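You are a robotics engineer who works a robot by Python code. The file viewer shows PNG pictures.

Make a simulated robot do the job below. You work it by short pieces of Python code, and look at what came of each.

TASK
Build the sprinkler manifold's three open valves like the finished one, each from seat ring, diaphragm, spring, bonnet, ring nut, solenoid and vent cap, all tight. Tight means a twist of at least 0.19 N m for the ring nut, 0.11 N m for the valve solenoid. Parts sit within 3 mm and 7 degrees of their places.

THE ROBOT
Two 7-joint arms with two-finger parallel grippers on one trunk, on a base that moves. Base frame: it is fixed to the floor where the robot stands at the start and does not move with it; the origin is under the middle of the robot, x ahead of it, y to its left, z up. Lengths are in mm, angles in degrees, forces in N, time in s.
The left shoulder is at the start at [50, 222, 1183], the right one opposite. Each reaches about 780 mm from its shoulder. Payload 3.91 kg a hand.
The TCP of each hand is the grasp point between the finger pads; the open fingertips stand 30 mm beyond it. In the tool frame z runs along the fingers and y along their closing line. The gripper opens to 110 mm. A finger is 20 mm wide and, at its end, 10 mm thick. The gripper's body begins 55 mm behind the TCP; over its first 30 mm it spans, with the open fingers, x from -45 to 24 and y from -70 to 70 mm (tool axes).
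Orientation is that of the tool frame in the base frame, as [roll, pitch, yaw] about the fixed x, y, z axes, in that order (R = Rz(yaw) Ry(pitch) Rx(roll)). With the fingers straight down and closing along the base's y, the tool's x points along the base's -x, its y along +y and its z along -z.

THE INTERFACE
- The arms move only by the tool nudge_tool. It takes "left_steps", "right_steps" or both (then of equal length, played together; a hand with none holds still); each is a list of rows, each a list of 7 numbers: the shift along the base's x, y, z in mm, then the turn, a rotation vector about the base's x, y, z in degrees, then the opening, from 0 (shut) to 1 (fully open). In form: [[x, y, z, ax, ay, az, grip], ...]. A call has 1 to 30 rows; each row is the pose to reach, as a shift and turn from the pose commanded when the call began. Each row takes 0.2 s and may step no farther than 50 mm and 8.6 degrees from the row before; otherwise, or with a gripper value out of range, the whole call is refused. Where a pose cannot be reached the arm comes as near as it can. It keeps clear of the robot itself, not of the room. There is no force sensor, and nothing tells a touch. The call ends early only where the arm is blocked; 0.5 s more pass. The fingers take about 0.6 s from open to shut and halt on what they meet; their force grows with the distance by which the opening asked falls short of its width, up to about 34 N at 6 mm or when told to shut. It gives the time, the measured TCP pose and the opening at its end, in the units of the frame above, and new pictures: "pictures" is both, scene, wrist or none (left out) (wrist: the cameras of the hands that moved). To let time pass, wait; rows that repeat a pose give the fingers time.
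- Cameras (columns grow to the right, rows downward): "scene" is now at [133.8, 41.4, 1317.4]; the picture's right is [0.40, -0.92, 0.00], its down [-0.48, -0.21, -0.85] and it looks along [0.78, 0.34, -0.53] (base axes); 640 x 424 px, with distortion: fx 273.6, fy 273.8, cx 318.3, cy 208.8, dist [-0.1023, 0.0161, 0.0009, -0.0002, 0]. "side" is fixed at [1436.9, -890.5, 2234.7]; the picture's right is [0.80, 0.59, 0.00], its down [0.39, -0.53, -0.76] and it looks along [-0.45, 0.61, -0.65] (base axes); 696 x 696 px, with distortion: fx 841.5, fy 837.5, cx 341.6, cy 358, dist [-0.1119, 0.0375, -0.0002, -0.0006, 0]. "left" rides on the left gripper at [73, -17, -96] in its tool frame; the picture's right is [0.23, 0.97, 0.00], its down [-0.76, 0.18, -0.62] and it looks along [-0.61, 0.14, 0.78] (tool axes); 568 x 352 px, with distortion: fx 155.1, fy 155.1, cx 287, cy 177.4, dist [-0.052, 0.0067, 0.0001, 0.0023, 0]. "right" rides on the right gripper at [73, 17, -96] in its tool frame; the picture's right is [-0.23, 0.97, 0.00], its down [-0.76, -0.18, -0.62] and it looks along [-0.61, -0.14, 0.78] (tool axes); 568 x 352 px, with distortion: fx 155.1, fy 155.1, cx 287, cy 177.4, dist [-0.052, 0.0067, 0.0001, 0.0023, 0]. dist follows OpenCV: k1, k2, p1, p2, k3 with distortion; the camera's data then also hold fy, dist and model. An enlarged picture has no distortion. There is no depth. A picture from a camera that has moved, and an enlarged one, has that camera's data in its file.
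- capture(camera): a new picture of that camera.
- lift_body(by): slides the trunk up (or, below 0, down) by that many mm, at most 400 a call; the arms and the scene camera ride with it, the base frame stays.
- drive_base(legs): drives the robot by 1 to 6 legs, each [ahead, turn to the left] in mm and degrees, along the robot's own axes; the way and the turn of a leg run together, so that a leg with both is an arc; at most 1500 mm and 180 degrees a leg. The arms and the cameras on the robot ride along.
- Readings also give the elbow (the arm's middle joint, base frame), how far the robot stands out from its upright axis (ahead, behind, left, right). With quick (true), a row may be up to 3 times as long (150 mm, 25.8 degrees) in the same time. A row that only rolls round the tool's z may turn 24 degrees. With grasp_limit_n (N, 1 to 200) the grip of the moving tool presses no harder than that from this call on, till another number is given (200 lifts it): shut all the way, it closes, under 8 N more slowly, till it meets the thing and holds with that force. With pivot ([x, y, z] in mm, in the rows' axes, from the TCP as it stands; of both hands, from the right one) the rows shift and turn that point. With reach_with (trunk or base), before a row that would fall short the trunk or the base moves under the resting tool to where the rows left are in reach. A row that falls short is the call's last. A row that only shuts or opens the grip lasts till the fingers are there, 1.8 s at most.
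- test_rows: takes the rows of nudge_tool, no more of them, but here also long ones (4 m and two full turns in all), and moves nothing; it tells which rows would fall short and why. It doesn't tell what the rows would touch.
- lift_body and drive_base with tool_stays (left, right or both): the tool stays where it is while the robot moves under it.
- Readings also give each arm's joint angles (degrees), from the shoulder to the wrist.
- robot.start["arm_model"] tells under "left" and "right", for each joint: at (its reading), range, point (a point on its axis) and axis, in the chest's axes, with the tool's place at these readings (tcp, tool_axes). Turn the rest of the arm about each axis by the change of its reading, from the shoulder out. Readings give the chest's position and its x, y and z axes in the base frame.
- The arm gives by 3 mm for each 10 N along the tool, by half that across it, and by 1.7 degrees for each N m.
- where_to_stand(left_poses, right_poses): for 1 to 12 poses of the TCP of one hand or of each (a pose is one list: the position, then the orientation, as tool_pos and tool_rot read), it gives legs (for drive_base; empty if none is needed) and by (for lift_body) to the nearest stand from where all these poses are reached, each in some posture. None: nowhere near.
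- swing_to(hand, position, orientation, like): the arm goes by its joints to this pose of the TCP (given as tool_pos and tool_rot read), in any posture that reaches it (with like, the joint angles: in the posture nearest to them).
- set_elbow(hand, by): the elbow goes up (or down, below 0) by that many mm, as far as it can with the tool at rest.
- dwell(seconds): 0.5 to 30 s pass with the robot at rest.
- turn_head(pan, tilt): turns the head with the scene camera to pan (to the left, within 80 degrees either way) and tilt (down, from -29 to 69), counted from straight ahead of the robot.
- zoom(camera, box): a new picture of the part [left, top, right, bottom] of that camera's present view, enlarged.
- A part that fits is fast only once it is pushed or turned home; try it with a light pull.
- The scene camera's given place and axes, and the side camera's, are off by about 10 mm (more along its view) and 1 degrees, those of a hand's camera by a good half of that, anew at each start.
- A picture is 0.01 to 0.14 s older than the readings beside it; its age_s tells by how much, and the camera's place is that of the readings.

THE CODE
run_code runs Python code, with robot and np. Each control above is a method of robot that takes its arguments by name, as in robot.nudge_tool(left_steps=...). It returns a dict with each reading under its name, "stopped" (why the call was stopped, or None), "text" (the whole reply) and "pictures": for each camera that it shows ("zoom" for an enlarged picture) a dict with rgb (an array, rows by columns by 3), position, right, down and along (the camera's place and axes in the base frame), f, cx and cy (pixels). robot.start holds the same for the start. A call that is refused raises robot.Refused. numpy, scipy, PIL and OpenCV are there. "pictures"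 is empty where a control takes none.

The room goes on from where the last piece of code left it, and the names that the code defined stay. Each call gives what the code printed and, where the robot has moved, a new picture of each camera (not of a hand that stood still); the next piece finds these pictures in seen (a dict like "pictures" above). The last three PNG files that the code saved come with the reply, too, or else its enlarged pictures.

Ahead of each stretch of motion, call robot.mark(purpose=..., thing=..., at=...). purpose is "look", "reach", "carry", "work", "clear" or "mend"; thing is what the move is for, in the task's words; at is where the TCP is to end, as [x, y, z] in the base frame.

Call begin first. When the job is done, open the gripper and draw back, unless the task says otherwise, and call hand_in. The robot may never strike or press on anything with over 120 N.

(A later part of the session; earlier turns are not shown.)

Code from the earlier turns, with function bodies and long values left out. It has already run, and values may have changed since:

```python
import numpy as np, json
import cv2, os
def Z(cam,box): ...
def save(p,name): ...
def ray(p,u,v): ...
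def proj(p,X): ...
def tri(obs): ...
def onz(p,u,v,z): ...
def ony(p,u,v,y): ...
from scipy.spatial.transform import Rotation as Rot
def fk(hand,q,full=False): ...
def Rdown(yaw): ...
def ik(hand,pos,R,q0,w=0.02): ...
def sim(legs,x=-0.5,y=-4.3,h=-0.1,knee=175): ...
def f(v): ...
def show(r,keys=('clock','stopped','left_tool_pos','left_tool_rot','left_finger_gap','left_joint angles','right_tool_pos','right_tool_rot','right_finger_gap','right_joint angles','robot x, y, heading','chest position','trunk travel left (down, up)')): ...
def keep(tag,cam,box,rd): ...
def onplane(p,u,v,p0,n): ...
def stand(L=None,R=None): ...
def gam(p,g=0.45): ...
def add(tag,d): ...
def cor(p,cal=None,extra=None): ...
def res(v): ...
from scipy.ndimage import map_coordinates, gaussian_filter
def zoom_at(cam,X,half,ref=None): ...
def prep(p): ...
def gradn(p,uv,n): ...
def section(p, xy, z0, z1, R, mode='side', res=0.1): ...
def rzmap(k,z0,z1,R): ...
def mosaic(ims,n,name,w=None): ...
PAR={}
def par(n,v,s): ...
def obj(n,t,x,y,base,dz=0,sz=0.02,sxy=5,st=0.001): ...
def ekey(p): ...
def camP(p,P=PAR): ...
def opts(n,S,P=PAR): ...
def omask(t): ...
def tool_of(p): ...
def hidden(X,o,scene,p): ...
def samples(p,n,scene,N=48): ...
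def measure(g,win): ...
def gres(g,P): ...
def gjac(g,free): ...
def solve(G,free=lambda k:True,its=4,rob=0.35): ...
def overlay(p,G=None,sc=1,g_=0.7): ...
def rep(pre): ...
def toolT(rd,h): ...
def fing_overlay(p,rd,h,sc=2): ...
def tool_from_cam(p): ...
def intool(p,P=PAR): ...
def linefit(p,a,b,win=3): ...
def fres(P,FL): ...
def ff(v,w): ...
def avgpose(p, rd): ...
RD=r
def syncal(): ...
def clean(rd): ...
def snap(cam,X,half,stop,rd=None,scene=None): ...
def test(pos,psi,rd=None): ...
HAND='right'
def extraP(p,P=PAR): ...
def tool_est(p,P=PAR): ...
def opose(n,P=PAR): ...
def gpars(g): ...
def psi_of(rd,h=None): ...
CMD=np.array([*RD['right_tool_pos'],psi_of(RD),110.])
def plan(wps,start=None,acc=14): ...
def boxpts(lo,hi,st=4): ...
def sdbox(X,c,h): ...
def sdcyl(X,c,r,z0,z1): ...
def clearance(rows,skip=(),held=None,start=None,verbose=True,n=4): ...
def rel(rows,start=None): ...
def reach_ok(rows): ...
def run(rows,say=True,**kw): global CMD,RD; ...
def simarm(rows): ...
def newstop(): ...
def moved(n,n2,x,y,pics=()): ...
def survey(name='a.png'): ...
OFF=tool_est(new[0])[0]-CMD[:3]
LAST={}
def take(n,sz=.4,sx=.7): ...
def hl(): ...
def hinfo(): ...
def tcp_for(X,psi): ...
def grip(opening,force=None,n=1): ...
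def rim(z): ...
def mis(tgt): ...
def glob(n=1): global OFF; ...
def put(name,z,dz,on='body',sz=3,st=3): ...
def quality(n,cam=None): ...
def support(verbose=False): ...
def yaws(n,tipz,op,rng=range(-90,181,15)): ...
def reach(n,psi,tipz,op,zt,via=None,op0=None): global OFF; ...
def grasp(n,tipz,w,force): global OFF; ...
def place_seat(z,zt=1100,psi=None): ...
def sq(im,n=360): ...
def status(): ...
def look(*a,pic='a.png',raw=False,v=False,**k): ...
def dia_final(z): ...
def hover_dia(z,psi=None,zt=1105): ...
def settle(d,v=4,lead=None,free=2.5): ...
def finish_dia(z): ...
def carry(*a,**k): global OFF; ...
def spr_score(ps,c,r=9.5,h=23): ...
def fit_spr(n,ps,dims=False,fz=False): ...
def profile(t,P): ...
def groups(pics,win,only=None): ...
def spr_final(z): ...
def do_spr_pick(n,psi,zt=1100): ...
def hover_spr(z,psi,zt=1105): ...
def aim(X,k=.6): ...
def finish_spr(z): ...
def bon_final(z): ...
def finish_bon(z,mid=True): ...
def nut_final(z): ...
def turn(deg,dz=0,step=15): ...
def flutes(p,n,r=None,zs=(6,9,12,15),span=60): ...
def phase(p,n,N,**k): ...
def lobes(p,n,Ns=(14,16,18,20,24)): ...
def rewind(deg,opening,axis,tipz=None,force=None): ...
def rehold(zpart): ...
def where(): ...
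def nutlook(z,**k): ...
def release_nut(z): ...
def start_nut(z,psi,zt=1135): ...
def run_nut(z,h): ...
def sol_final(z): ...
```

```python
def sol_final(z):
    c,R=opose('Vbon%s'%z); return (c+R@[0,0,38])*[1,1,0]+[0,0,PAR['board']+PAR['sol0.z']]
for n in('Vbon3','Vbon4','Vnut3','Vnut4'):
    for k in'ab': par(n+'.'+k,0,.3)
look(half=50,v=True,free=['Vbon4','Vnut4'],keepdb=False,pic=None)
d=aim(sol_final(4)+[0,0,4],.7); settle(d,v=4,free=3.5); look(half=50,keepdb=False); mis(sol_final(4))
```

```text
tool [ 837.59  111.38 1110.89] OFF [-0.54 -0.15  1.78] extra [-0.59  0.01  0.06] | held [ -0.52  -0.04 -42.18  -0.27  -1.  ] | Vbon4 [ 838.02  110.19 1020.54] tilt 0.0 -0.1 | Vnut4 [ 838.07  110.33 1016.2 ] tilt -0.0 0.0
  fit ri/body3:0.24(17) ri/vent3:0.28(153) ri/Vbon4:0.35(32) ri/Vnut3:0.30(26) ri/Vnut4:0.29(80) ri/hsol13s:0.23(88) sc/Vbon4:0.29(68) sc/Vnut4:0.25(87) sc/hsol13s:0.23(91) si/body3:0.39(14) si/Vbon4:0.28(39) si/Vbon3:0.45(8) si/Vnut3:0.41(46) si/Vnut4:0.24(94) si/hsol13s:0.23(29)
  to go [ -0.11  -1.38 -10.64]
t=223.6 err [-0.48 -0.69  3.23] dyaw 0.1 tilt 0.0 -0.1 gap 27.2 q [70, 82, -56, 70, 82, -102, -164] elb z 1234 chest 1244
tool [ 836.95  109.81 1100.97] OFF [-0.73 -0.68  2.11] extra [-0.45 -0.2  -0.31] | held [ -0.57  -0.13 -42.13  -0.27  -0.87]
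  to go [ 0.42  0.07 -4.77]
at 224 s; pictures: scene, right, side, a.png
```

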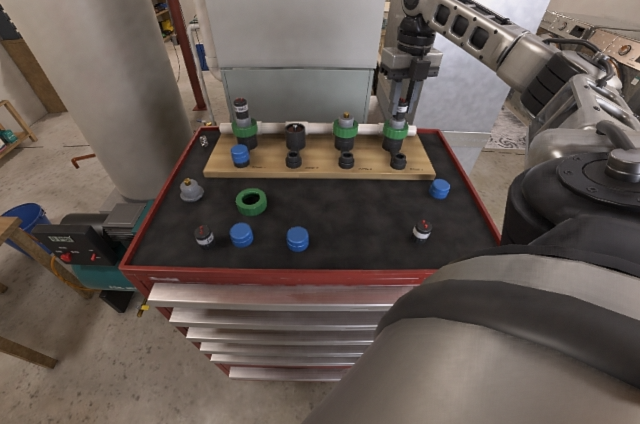

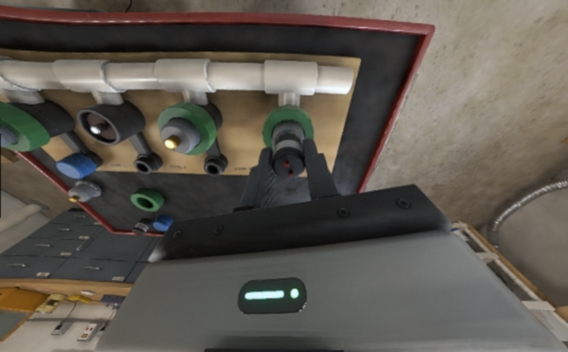

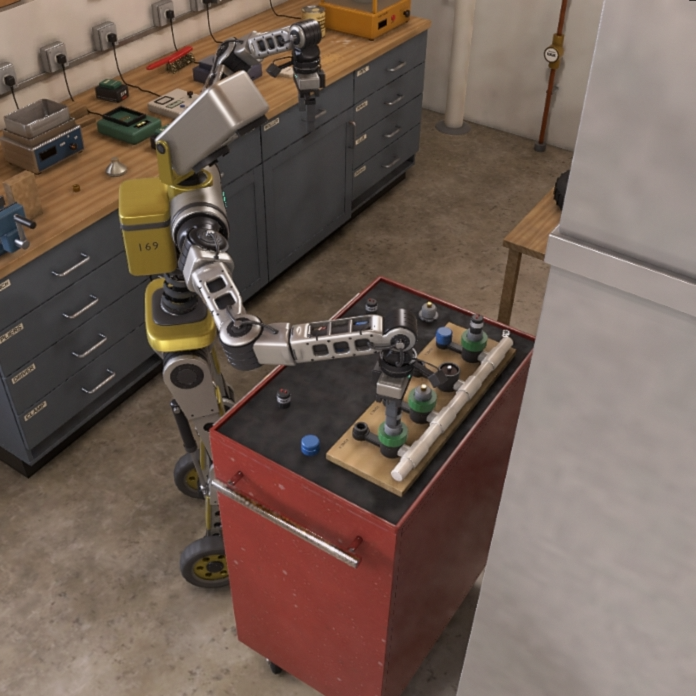

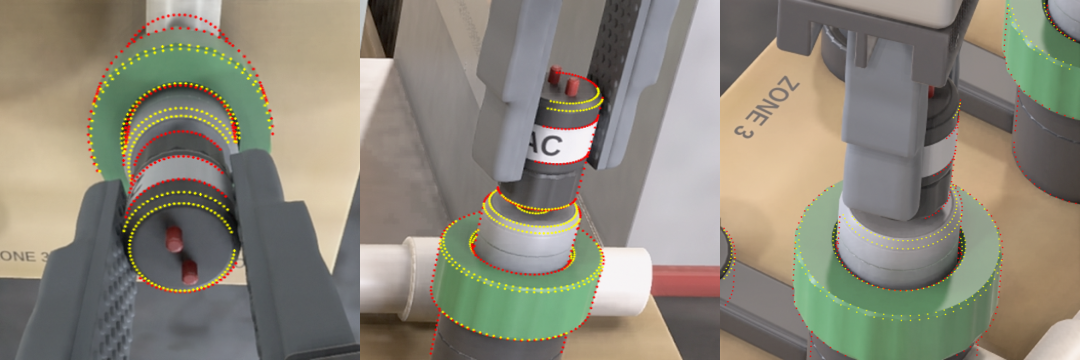

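```python
from scipy.ndimage import label, center_of_mass
def pins():
    """angle of the line through the two red pins, in the hand and in the room"""
    p=LAST['ps'][0]; n=LAST['inst']; c,R=opose(n); q=camP(p); g=np.arange(-13,13.01,.2); X,Y=np.meshgrid(g,g); Pn=c+np.stack([X,Y,0*X+PAR['sol.h']+2.6],-1).reshape(-1,3)@R.T
    uv=proj(q,Pn); im=np.asarray(p['rgb'],float); S=np.stack([map_coordinates(im[...,k],[uv[:,1],uv[:,0]],order=1) for k in range(3)],-1).reshape(*X.shape,3)
    red=(S[...,0]-S[...,1])/(S[...,0]+S[...,1]+10); m=red>max(.14,red.max()*.45); L,k=label(m); sz=np.bincount(L.ravel())[1:]; i=np.argsort(-sz)[:2]+1
    if k<2: return None
    C=np.array(center_of_mass(m,L,i))*.2-13; d=C[0]-C[1]; a=np.degrees(np.arctan2(d[0],d[1]))%180
    return round(a,1),round((a+np.degrees(np.arctan2(R[1,0],R[0,0])))%180,1),round(float(np.hypot(*d)),1)
def yawerr(): return (np.degrees(np.arctan2(LAST['U'][1,0],LAST['U'][0,0]))-CMD[3]+180)%360-180
def sollook(z,**k):
    look(half=50,keepdb=False,**k); d=mis(sol_final(z)); print('  pins (hand, room, spacing)',pins(),'yaw err by camera %.2f'%yawerr()); return -d[2]
w=CMD.copy(); run([w+[.1,0,-1,0,0],w+[.2,0,-2,0,0]]); sollook(4)
```

```text
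t=224.3 err [-0.08 -0.59  4.43] dyaw 0.1 tilt 0.0 -0.1 gap 27.2 q [70, 82, -56, 70, 82, -102, -164] elb z 1234 chest 1243
tool [ 837.42  109.86 1100.89] OFF [-0.46 -0.63  4.02] extra [-0.39  0.42  0.07] | held [ -0.64  -0.1  -42.1   -0.31  -0.82]
  to go [-0.11  0.03 -4.72]
  pins (hand, room, spacing) (np.float64(7.9), np.float64(26.0), 10.0) yaw err by camera 0.10
at 224 s; pictures: scene, side, a.png
```

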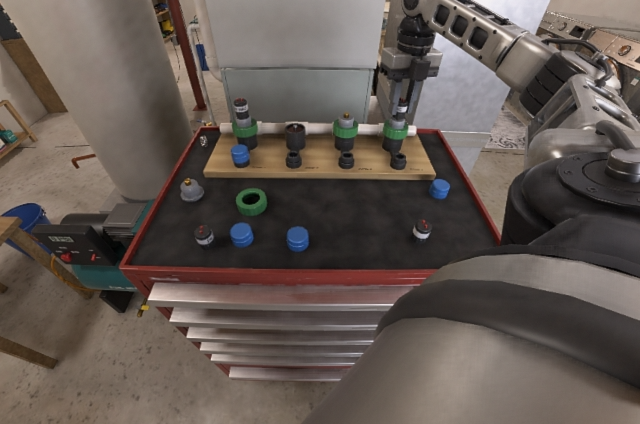

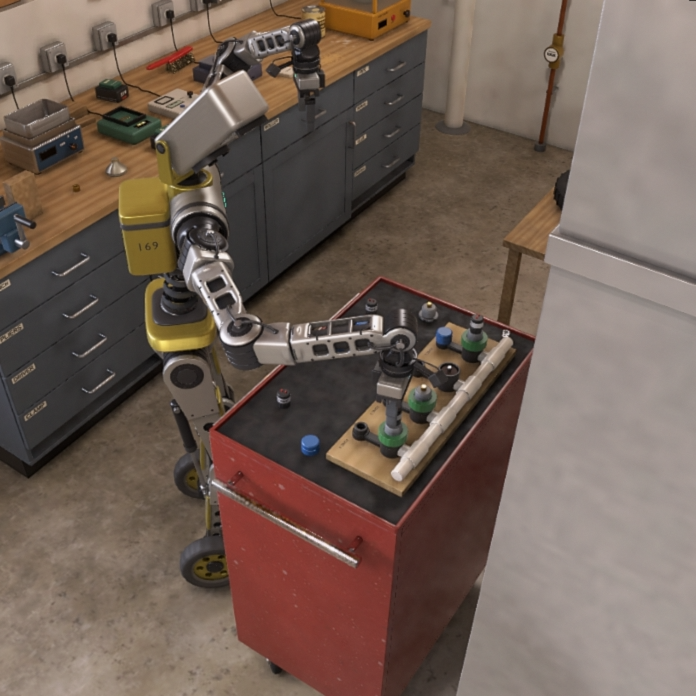

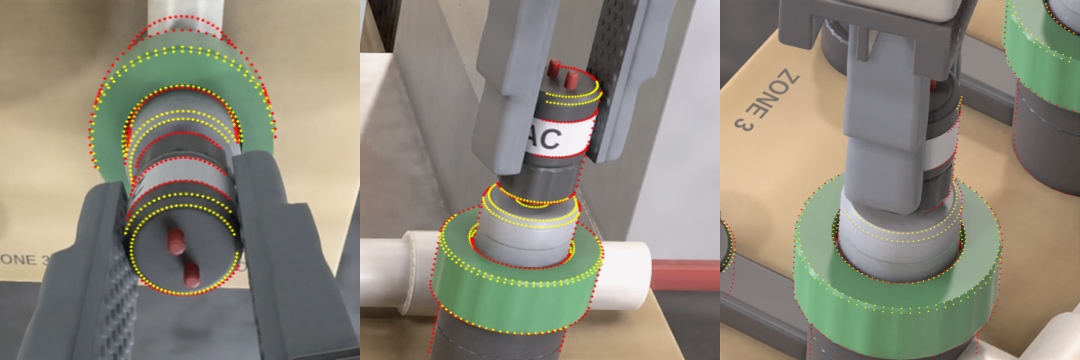

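```python
def turn(deg,dz=0,step=15,A=None,**kw):
    n=int(np.ceil(abs(deg)/step)); A=np.arange(1,n+1)/n*deg if A is None else np.array(A,float); w=CMD.copy(); l=hl()*[1,1,0]; Rz=lambda a:Rot.from_euler('z',a,degrees=True).as_matrix()
    rows=[w+[*((Rz(w[3])-Rz(w[3]-a))@l+[0,0,dz*a/A[-1]]),-a,0] for a in A]
    try: return run(rows,**kw)
    except robot.Refused as e:
        print('refused',str(e)[:100]); return run([w+[0,0,dz*a/A[-1],-a,0] for a in A],**kw)
robot.mark(purpose='work',thing='solenoid',at=[float(v) for v in sol_final(4)+[0,0,42]])
turn(330,0,18.5); h=sollook(4)
```

```text
t=228.4 err [ 1.49 -0.74  2.53] dyaw -0.2 tilt 0.4 0.1 gap 27.2 q [67, 81, -52, 69, 82, -103, 165] elb z 1229 chest 1242
tool [ 838.72  109.49 1099.68] OFF [ 0.61 -0.75  2.81] extra [-0.53  0.13  0.52] | held [ -0.95  -0.04 -42.01  -0.11  -0.29]
  to go [-1.06 -0.15 -3.59]
  pins (hand, room, spacing) (np.float64(8.7), np.float64(56.5), 9.9) yaw err by camera -0.12
at 228 s; pictures: scene, right, side, a.png
```

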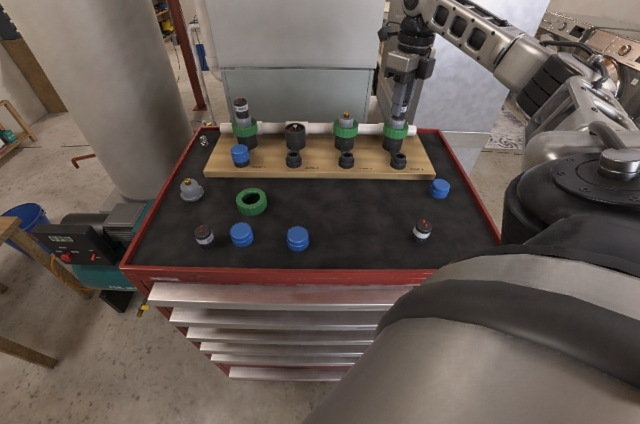

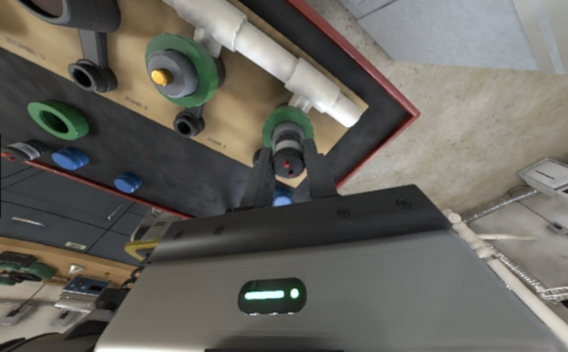

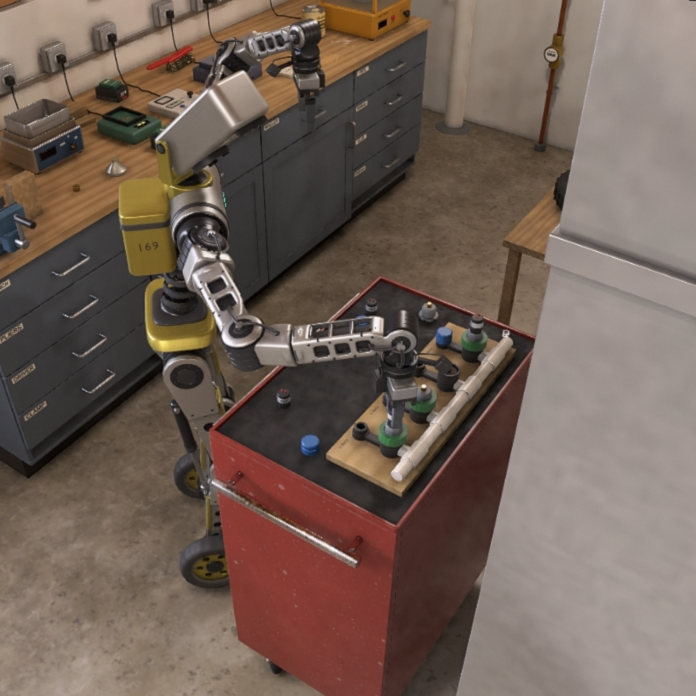

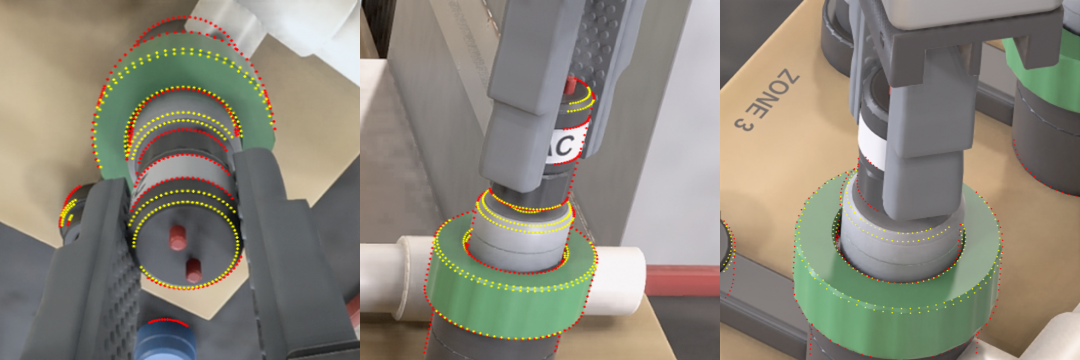

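```python
def sol_stroke(z,deg=330,force=12,dz=-1.25):
    c=where(); ax=(c+sol_final(z))/2; rewind(330,38,ax,tipz=c[2]+12,force=force); rehold(c[2]); sollook(z); a0=pins()[0]
    turn(deg,dz*deg/330,18.5); h=sollook(z); return h,(pins()[0]-a0+45)%180-45
h2,sl=sol_stroke(4); print('slip',sl)
if abs(sl)<5 and h2>1.6: h3,sl=sol_stroke(4); print('slip',sl)
```

```text
t=229.0 err [ 1.79 -1.24  0.53] dyaw -0.2 tilt -0.1 -0.2 gap 38.3 q [67, 82, -52, 69, 82, -102, 166] elb z 1229 chest 1242
t=233.8 err [1.78 0.19 2.7 ] dyaw 0.2 tilt 0.0 0.2 gap 27.3 q [71, 82, -57, 70, 82, -102, -164] elb z 1235 chest 1243
tool [ 838.75  110.85 1100.32] OFF [ 0.83 -0.65  1.12] extra [-0.31 -0.72 -0.49] | held [ -0.34  -0.02 -42.88  -0.12  -0.32]
  to go [-1.02 -0.73 -3.37]
  pins (hand, room, spacing) (np.float64(38.4), np.float64(56.7), 9.8) yaw err by camera 0.24
t=237.9 err [ 1.28 -0.56  1.25] dyaw -0.5 tilt -0.1 0.2 gap 27.3 q [66, 81, -51, 70, 81, -103, 166] elb z 1231 chest 1243
tool [ 837.74  110.84 1099.73] OFF [-0.28 -0.53  1.77] extra [-0.26  0.41  0.72] | held [ -0.6   -0.12 -42.72  -0.04  -0.13]
  to go [-0.02 -1.01 -2.93]
  pins (hand, room, spacing) (np.float64(38.3), np.float64(85.8), 10.0) yaw err by camera -0.44
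slip -0.10000000000000142
t=238.4 err [1.38 0.44 0.85] dyaw 0.0 tilt 0.0 0.1 gap 38.3 q [66, 81, -51, 70, 81, -103, 166] elb z 1231 chest 1243
t=243.2 err [-0.1  -1.54  2.06] dyaw 0.2 tilt -0.1 0.1 gap 27.2 q [71, 82, -57, 70, 82, -102, -164] elb z 1233 chest 1243
tool [ 837.76  111.5  1099.7 ] OFF [ 0.36 -0.43  1.16] extra [0.37 0.73 0.29] | held [  0.03   0.   -42.54   0.01  -0.18]
  to go [ 0.32 -1.2  -3.09]
  pins (hand, room, spacing) (np.float64(69.8), np.float64(88.0), 9.9) yaw err by camera 0.16
t=247.2 err [ 0.61 -0.35  1.81] dyaw 0.0 tilt -0.1 0.3 gap 26.9 q [67, 81, -53, 70, 82, -102, 166] elb z 1230 chest 1243
tool [ 837.83  111.4  1098.87] OFF [ 0.44 -0.55  1.58] extra [-0.34 -0.29  0.67] | held [  0.    -0.05 -42.7   -0.07  -0.05]
  to go [ 0.27 -1.05 -2.1 ]
  pins (hand, room, spacing) (np.float64(67.6), np.float64(115.7), 10.0) yaw err by camera 0.03
slip -2.200000000000003
at 247 s; pictures: scene, side, a.png
```

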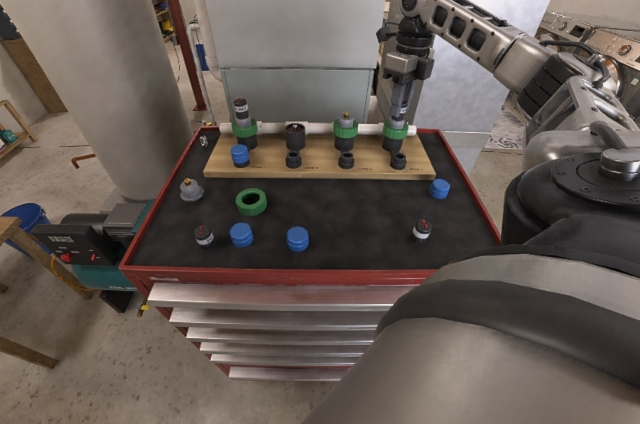

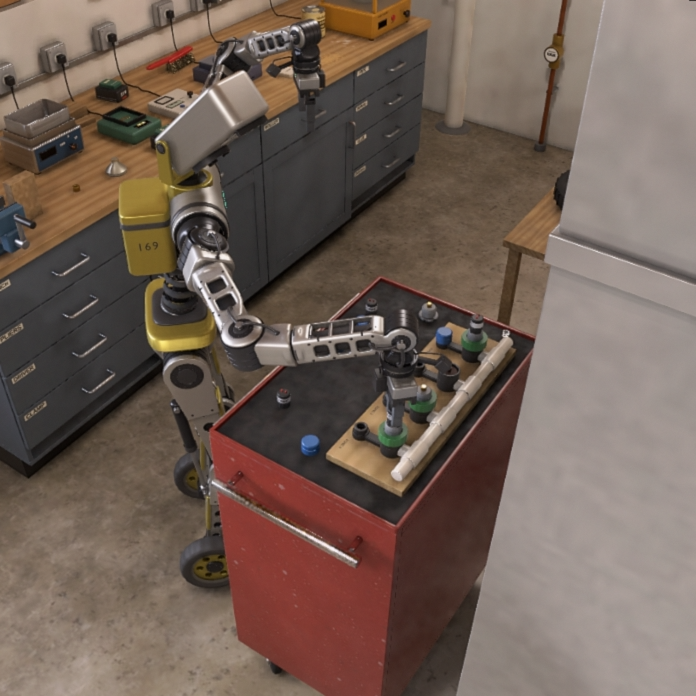

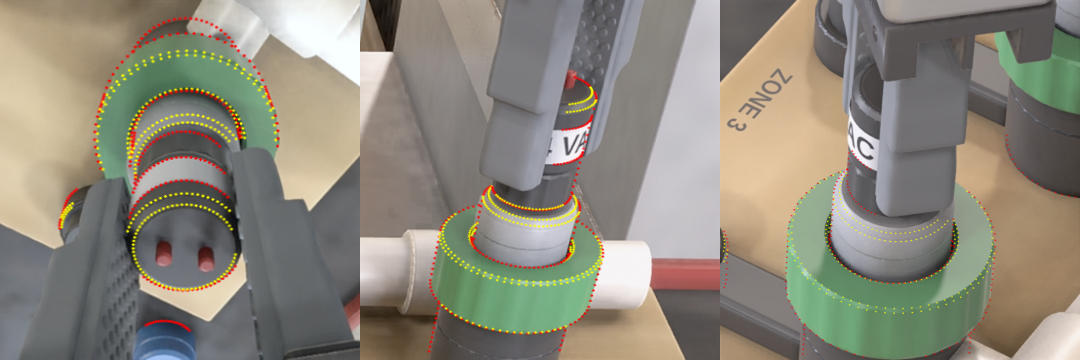

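```python
for n in('Vbon4',):
    for k in'xy': par(n+'.'+k,PAR[n+'.'+k],2)
    for k in'ab': par(n+'.'+k,0,1)
ps=look(X=sol_final(4)-[0,0,5],half=34,v=True,free=['Vbon4','Vnut4'],keepdb=False,pic=None,extra=[(HAND,sol_final(4)+[0,0,10],50)]); mis(sol_final(4)); print(opose('body4')[0],opose('bon0')[0],opose('sol0')[0],opose('nut0')[0])
p0=snap('scene',opose('sol0')[0]-[0,0,5],34,ps[0]['stop']); p1=snap('side',opose('sol0')[0]-[0,0,5],34,ps[0]['stop'])
mosaic([sq(gam(p,.6),450) for p in ps[:3]+[p0,p1]],3,'a.png')
```

```text
tool [ 837.45  111.56 1098.62] OFF [ 0.07 -0.39  1.32] extra [-0.72 -0.11  0.41] | held [ -0.08   0.03 -42.5   -0.09  -0.08] | Vbon4 [ 837.52  111.17 1021.22] tilt -0.3 -0.5 | Vnut4 [ 837.92  110.35 1016.14] tilt -0.1 0.0
  fit ri/vent4:0.28(15) ri/Vbon4:0.25(22) ri/Vnut4:0.27(68) ri/hsol13s:0.19(71) sc/body4:0.32(23) sc/Vbon4:0.30(33) sc/Vnut3:0.17(17) sc/Vnut4:0.23(101) sc/hsol13s:0.29(73) si/Vbon4:0.28(28) si/Vnut4:0.21(110) si/hsol13s:0.14(14) ri/capC:0.20(13) ri/body4:0.54(12) ri/vent4:0.27(15) ri/Vbon4:0.29(22) ri/Vnut4:0.32(72) ri/hsol13s:0.23(88)
  to go [-0.25 -0.02 -2.05]
[838.81 110.64 977.12] [ 822.14  463.96 1020.98] [ 822.18  463.95 1054.07] [ 822.21  463.93 1016.  ]
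at 247 s; pictures: a.png
```

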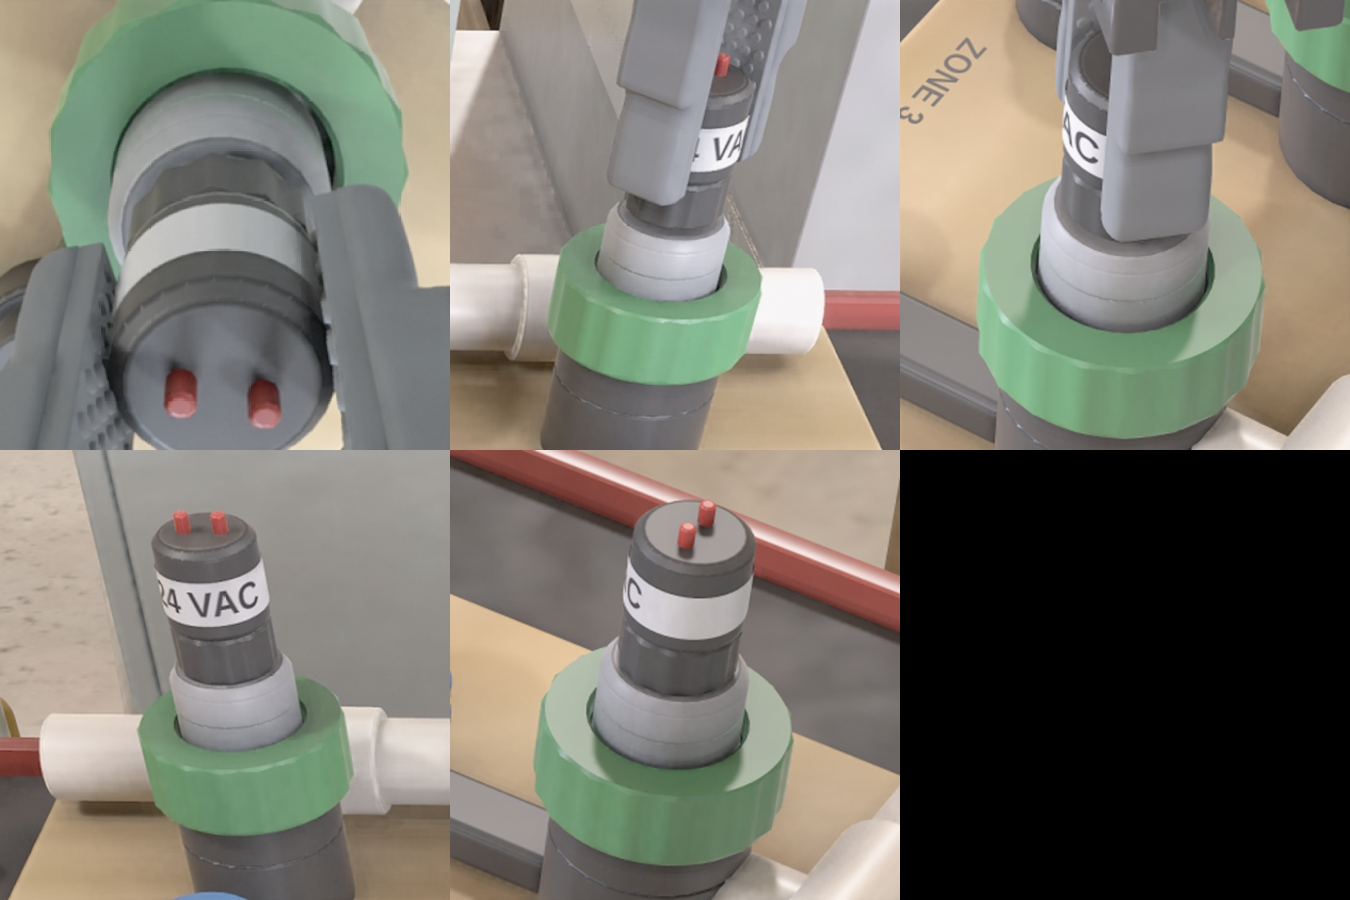

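```python
def sollook(z,**k):
    b='Vbon%s'%z; c=opose('body%s'%z)[0]; par(b+'.x',c[0],1);par(b+'.y',c[1],1);par(b+'.z',43.5,1)
    for kk in'ab': par(b+'.'+kk,0,.7)
    look(X=sol_final(z)+[0,0,3],half=42,keepdb=False,free=[b,'Vnut%s'%z],**k); s=where(); gap=s[2]-opose(b)[0][2]-33.1
    print('  sol',s,'gap %.2f'%gap,'pins',[float(v) for v in pins()],'yaw err %.2f'%yawerr()); return gap
def sol_regrip(z,force=12,deg=330):
    c=where(); ax=(c+opose('body%s'%z)[0])/2; rewind(deg,38,ax,tipz=c[2]+13,force=force); rehold(c[2]); return sollook(z)
def pressturn(deg,press,pitch=1.25,tail=(),**kw):
    """turn clockwise, following the thread down and building up a light push"""
    n=int(np.ceil(deg/18.5)); A=np.r_[np.arange(1,n+1)/n*deg,deg+np.array(tail,float)]; w=CMD.copy(); l=hl()*[1,1,0]; Rz=lambda a:Rot.from_euler('z',a,degrees=True).as_matrix()
    return run([w+[*((Rz(w[3])-Rz(w[3]-a))@l-[0,0,pitch*a/360+press*min(1,(i+1)/6)]),-a,0] for i,a in enumerate(A)],**kw)
sol_regrip(4); pressturn(330,1.8); sollook(4)
```

```text
t=247.9 err [ 1.31  1.45 -0.29] dyaw 0.0 tilt 0.2 -0.1 gap 38.0 q [67, 81, -53, 70, 82, -102, 166] elb z 1225 chest 1243
t=252.8 err [ 2.46 -2.48  1.04] dyaw 0.1 tilt 0.1 0.0 gap 27.1 q [66, 81, -52, 69, 81, -103, -165] elb z 1230 chest 1243
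tool [ 839.3   110.88 1099.27] OFF [ 1.76 -1.4   0.61] extra [-0.44  0.35 -0.08] | held [  1.13   0.   -43.21  -0.06   0.33] | Vbon4 [ 837.61  110.59 1021.1 ] tilt 0.0 -0.3 | Vnut4 [ 838.    110.31 1016.23] tilt -0.0 -0.0
  sol [ 838.17  110.56 1056.06] gap 1.85 pins [100.5, 118.6, 10.1] yaw err 0.12
t=256.9 err [ 0.78 -2.17  2.39] dyaw -0.2 tilt -0.2 0.0 gap 27.1 q [64, 81, -49, 70, 81, -103, 166] elb z 1231 chest 1243
tool [ 837.77  111.65 1097.78] OFF [ 0.55 -1.12  2.07] extra [-0.1   0.04 -0.08] | held [  1.26   0.01 -42.88  -0.03  -0.02] | Vbon4 [ 837.76  110.63 1020.72] tilt 0.0 -0.1 | Vnut4 [ 838.05  110.27 1016.3 ] tilt -0.1 -0.0
  sol [ 837.02  110.59 1054.9 ] gap 1.08 pins [98.6, 146.5, 9.9] yaw err -0.15
at 257 s; pictures: scene, side, a.png
```

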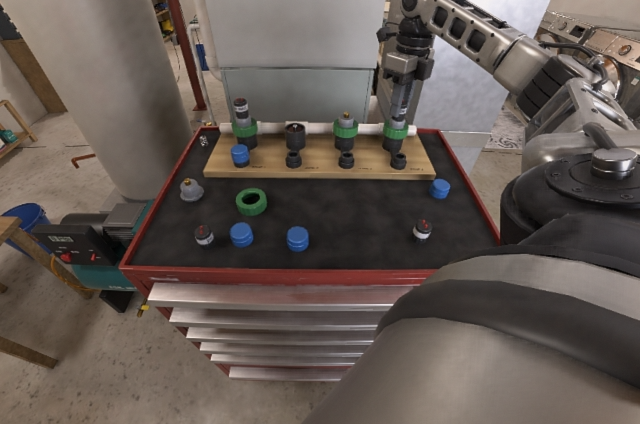

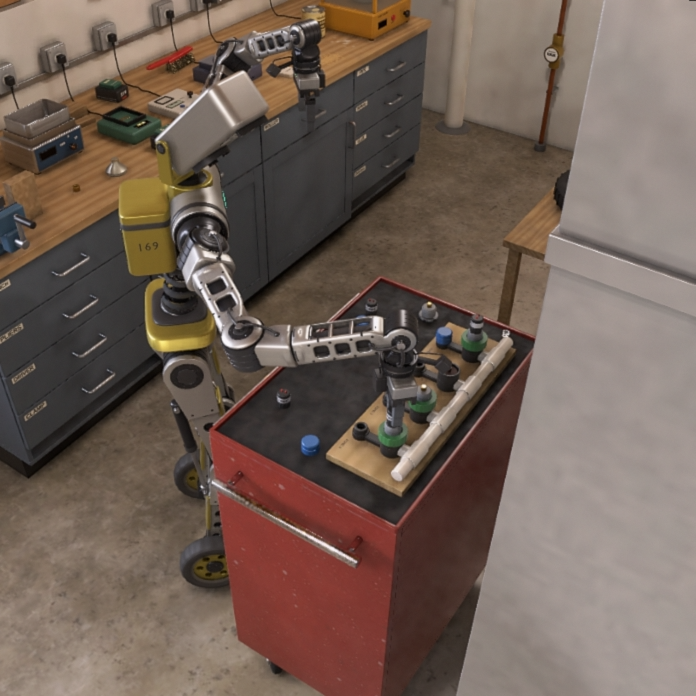

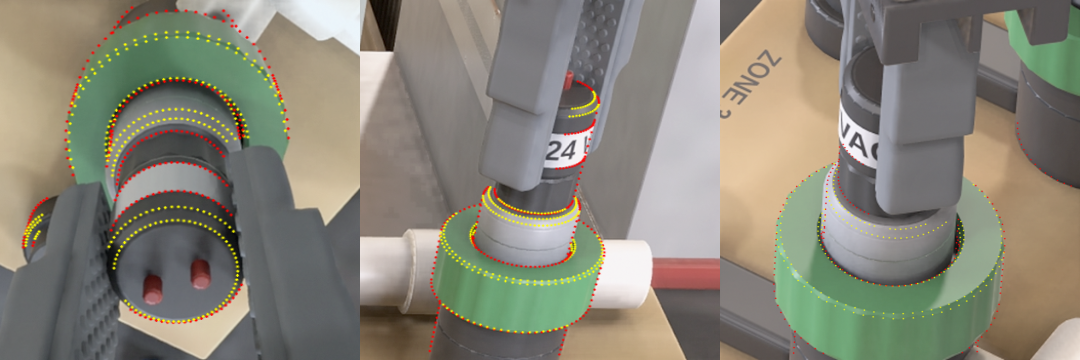

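```python
sol_regrip(4,force=18); pressturn(165,2.0,1.0); sollook(4)
if yawerr()<.3: pressturn(165,0,1.0); sollook(4)
```

```text
t=257.4 err [ 0.18 -0.67  2.19] dyaw -0.3 tilt -0.2 0.0 gap 38.0 q [64, 81, -49, 70, 81, -102, 166] elb z 1225 chest 1243
t=261.6 err [ 0.48 -0.58  2.26] dyaw 0.2 tilt 0.0 -0.2 gap 26.9 q [68, 82, -54, 70, 82, -102, -164] elb z 1230 chest 1243
tool [ 837.51  111.25 1098.76] OFF [ 0.19 -0.63  1.32] extra [-0.33 -0.08 -0.23] | held [  0.29   0.03 -43.82   0.05   0.08] | Vbon4 [ 837.33  110.98 1021.26] tilt -0.1 -0.5 | Vnut4 [ 837.99  110.34 1016.23] tilt -0.0 0.0
  sol [ 837.35  111.15 1054.94] gap 0.58 pins [130.0, 148.2, 10.0] yaw err 0.26
t=264.1 err [ 0.47 -0.47  3.42] dyaw -0.2 tilt 0.2 0.3 gap 27.0 q [66, 82, -52, 70, 82, -102, 1] elb z 1231 chest 1243
tool [ 836.84  110.5  1098.09] OFF [ 0.02 -1.07  3.11] extra [-0.51 -0.42 -0.09] | held [  0.1    0.13 -43.65   0.11   0.3 ] | Vbon4 [ 837.48  110.48 1020.95] tilt -0.2 -0.0 | Vnut4 [ 837.99  110.33 1016.29] tilt -0.0 -0.1
  sol [ 837.08  110.62 1054.44] gap 0.39 pins [47.9, 80.8, 12.8] yaw err -0.16
t=266.3 err [ 0.69 -0.79  3.88] dyaw -0.3 tilt -0.3 0.0 gap 26.9 q [64, 82, -50, 70, 81, -102, 166] elb z 1227 chest 1243
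tool [ 837.1   110.68 1098.11] OFF [ 0.29 -1.21  3.59] extra [-0.11 -0.39  0.06] | held [  0.57   0.   -43.75  -0.09  -0.08] | Vbon4 [ 838.12  110.58 1020.47] tilt 0.2 -0.1 | Vnut4 [ 837.92  110.29 1016.29] tilt -0.1 -0.0
  sol [ 836.91  110.07 1054.36] gap 0.79 pins [129.8, 177.6, 9.9] yaw err -0.24
at 266 s; pictures: scene, side, a.png
```

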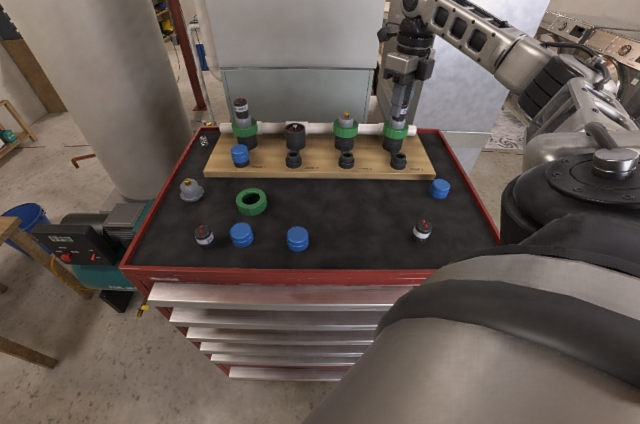

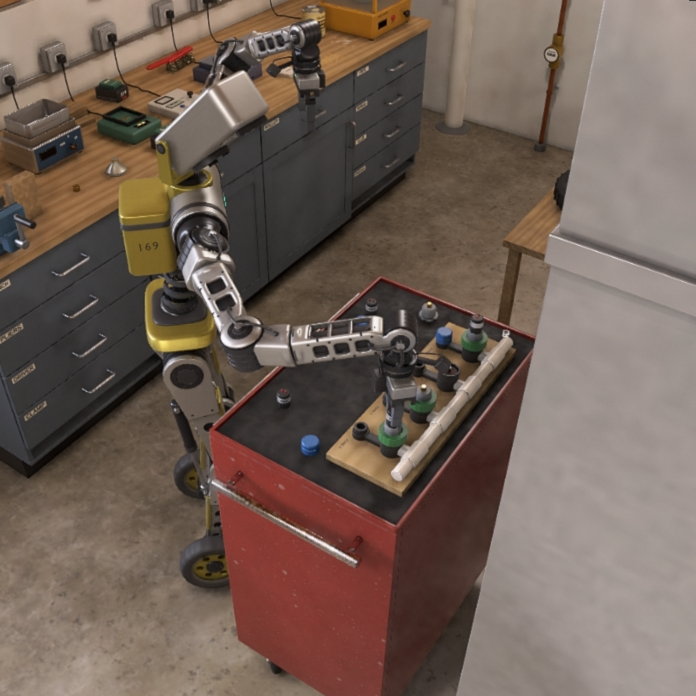

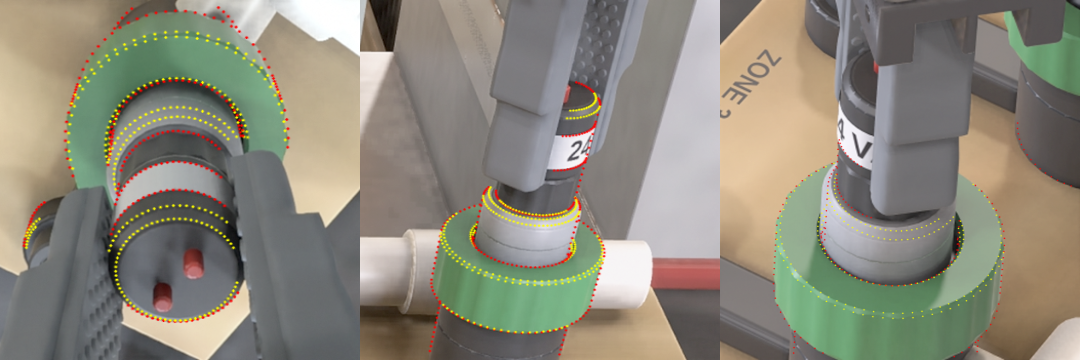

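```python
def unwrap(p,n,r,z0,z1,span=75,res=.08):
    q=camP(p); c,R=opose(n); o=(q['position']-c); a0=np.degrees(np.arctan2(o[1],o[0])); a0=round(a0/5)*5; an=np.radians(a0+np.arange(-span,span,.15)); zz=np.arange(z1,z0,-res)
    X=c+np.stack(np.broadcast_arrays(r*np.cos(an)[None],r*np.sin(an)[None],zz[:,None]),-1); uv=proj(q,X.reshape(-1,3)).reshape(len(zz),len(an),2).astype(np.float32)
    g=cv2.remap(np.asarray(p['rgb'],np.float32).mean(-1),uv[...,0],uv[...,1],cv2.INTER_CUBIC); return g,a0
def bonpics(z):
    st=LAST['ps'][0]['stop']; c=opose('Vbon%s'%z)[0]+[0,0,25]; return [snap(cam,c,20,st) for cam in(HAND,'scene','side')]
def showbon(ps,z):
    ims=[]
    for p in ps:
        g,a0=unwrap(p,'Vbon%s'%z,17.0,17,33); l=np.log(g+5); h=l-gaussian_filter(l,25); ims.append(np.repeat(np.clip(128+h*1500,0,255).astype(np.uint8)[...,None],3,-1))
    return ims
B0=bonpics(4); mosaic(showbon(B0,4),1,'a.png'); mosaic([sq(gam(p,.8),440) for p in B0],3,'b.png')
```

```text
at 266 s; pictures: a.png, b.png
```

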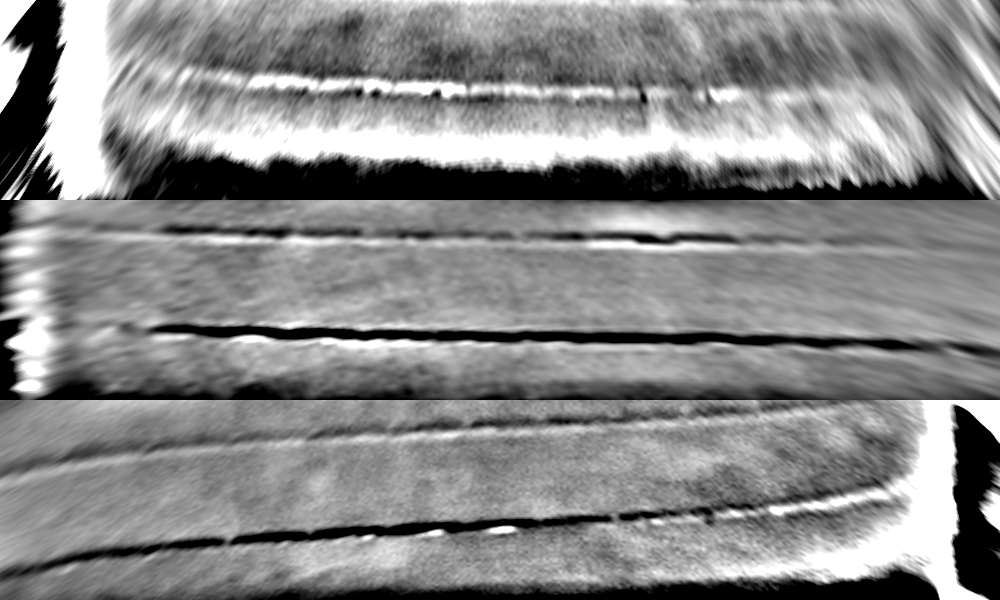

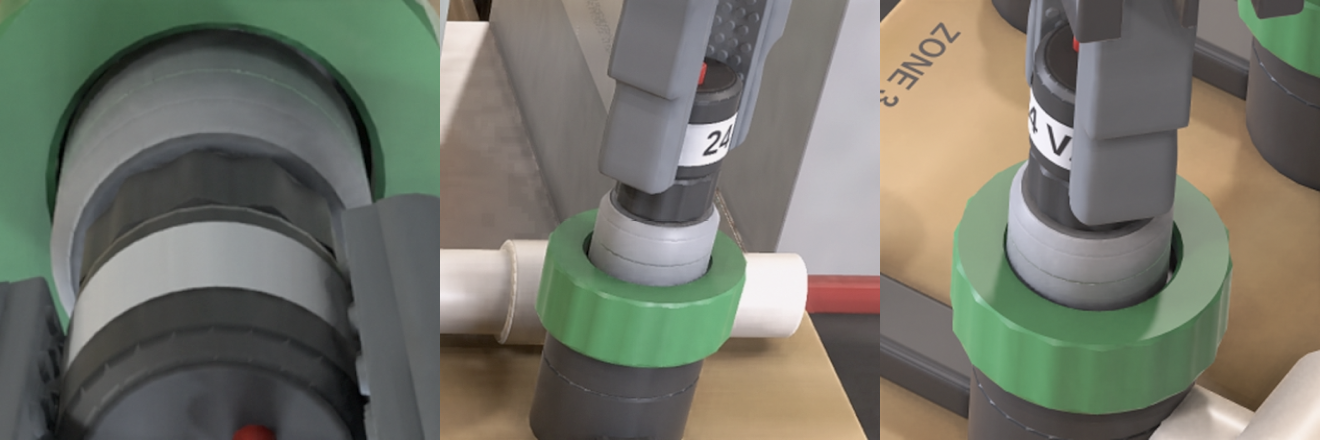

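```python
sol_regrip(4,force=24); B1=bonpics(4); i1=showbon(B1,4)
w=CMD.copy(); run([w+[0,0,-dz,-a,0] for dz,a in((1.5,0),(3,1),(4.5,3),(4.5,10),(4.5,20),(4.5,30),(4.5,39.4))]); sollook(4,pic='b.png'); B2=bonpics(4); i2=showbon(B2,4)
mosaic([i1[2],i2[2],i1[1],i2[1]],1,'a.png')
```

```text
t=266.8 err [ 0.29 -0.79  0.78] dyaw 0.1 tilt 0.0 0.3 gap 37.7 q [64, 81, -50, 70, 81, -102, 166] elb z 1228 chest 1243
t=271.0 err [ 0.33 -0.02  2.7 ] dyaw 0.1 tilt 0.0 0.1 gap 26.4 q [68, 82, -54, 70, 82, -102, -164] elb z 1231 chest 1243
tool [ 837.66  111.23 1098.81] OFF [ 0.39 -0.38  1.91] extra [0.1  0.18 0.07] | held [  0.73  -0.01 -44.15   0.04   0.14] | Vbon4 [ 838.11  110.82 1020.53] tilt -0.1 0.1 | Vnut4 [ 837.8   110.33 1016.37] tilt 0.0 0.0
  sol [ 836.91  110.98 1054.66] gap 1.04 pins [160.2, 178.3, 10.1] yaw err 0.11
t=272.9 err [ 0.33 -0.32  6.8 ] dyaw 0.3 tilt 0.2 -0.2 gap 26.4 q [66, 82, -52, 70, 82, -102, -125] elb z 1231 chest 1243
tool [ 837.54  110.67 1098.03] OFF [ 0.27 -0.95  5.63] extra [-0.3   0.07  0.1 ] | held [  0.72  -0.13 -43.58   0.05  -0.01] | Vbon4 [ 837.27  110.9  1021.06] tilt -0.3 -0.4 | Vnut4 [ 837.83  110.41 1016.27] tilt 0.0 -0.1
  sol [ 837.13  111.14 1054.45] gap 0.29 pins [161.5, 140.3, 10.0] yaw err 0.24
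at 273 s; pictures: scene, right, side, b.png, a.png
```

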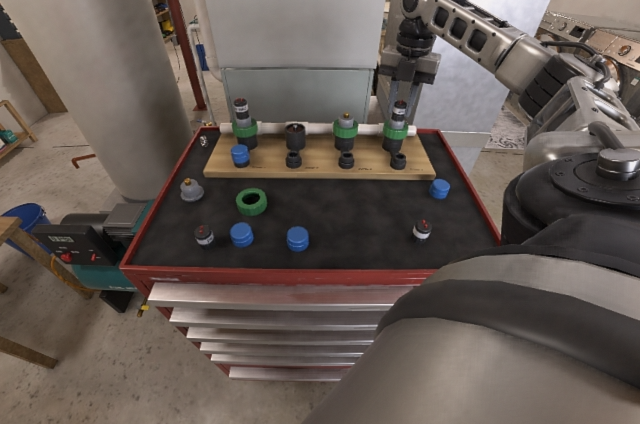

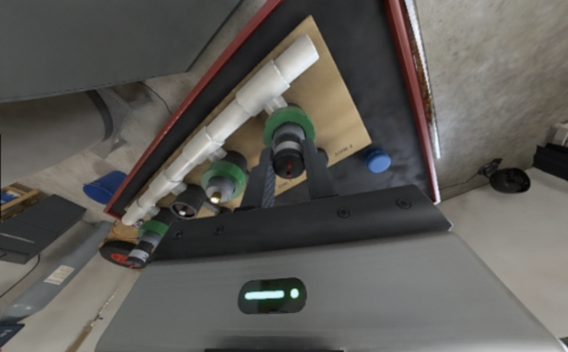

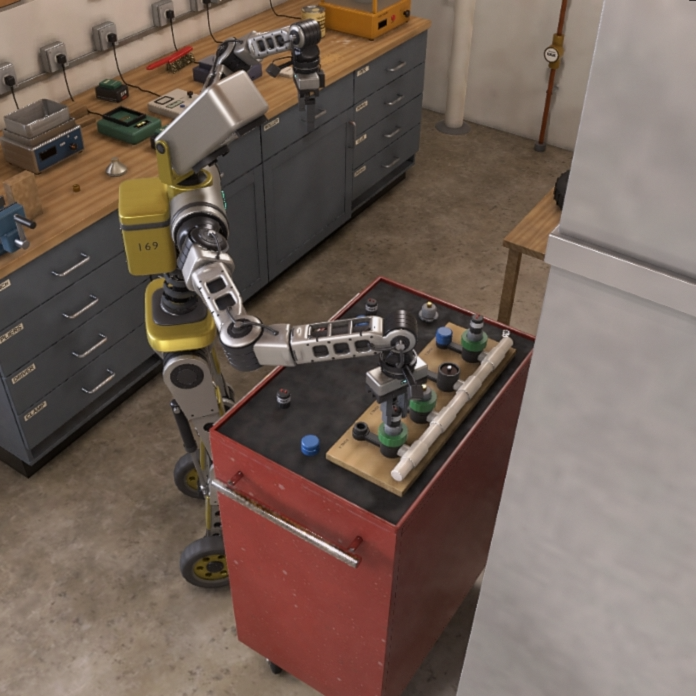

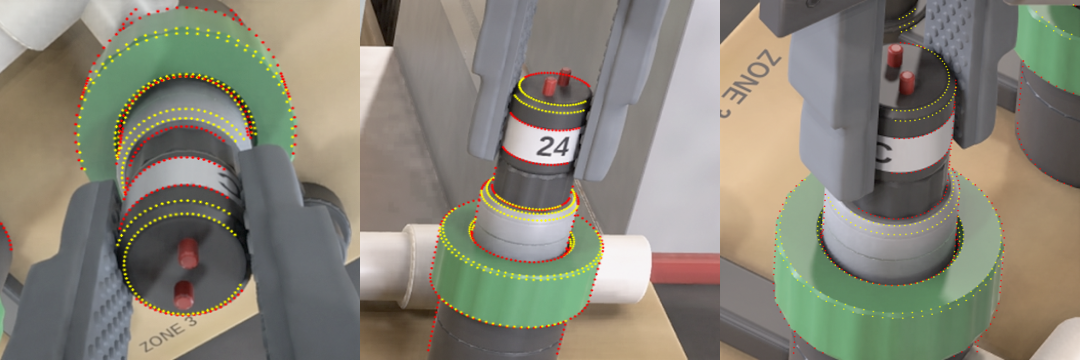

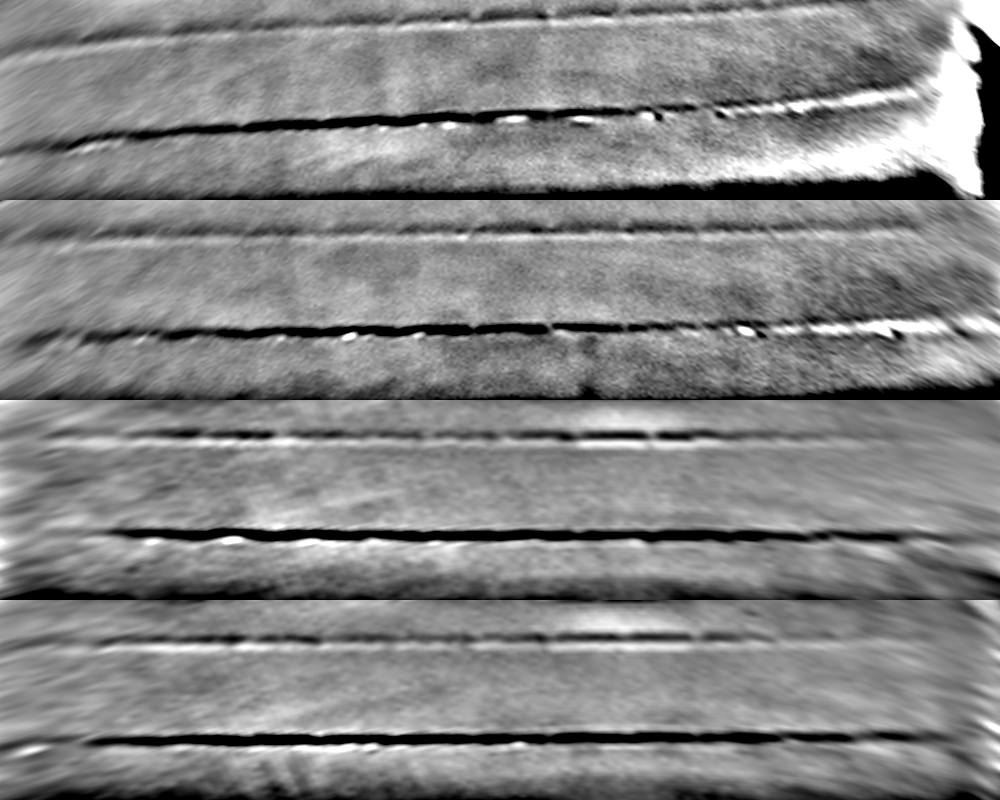

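```python
def seam(p,z,xy,z0=1020.9):
    n='tmpb'; obj(n,'bon',xy[0],xy[1],None,z0); g,a0=unwrap(p,n,17.0,18,31.5,span=60); l=np.log(g+5); return l-gaussian_filter(l,(12,30)),a0
ims=[]
for k in(2,1):
    H=[seam(B[k],4,xy) for B,xy in((B0,(837.0,110.3)),(B1,(837.0,110.98)),(B2,(837.15,111.1)))]; print([h[1] for h in H])
    ims+=[np.repeat(np.clip(128+h[0]*1500,0,255).astype(np.uint8)[...,None],3,-1) for h in H]
    for h in H:
        s=gaussian_filter(h[0],1.5); prof=s[60:150].min(0)+s[10:60].min(0); a=(np.arange(len(prof))*.15-60+h[1]); prof=(prof-gaussian_filter(prof,40))*np.hanning(len(prof)); zc=(prof*np.exp(1j*32*np.radians(a))).sum(); print('facet phase %.1f amp %.2f'%(np.degrees(np.angle(zc))/32,abs(zc)))
mosaic(ims,1,'a.png')
```

```text
[-60, -60, -60]
facet phase 5.4 amp 4.53
facet phase 5.5 amp 2.94
facet phase 4.6 amp 2.98
[165, 165, 165]
facet phase -2.7 amp 4.99
facet phase -1.5 amp 1.49
facet phase 5.4 amp 2.10
at 273 s; pictures: a.png
```

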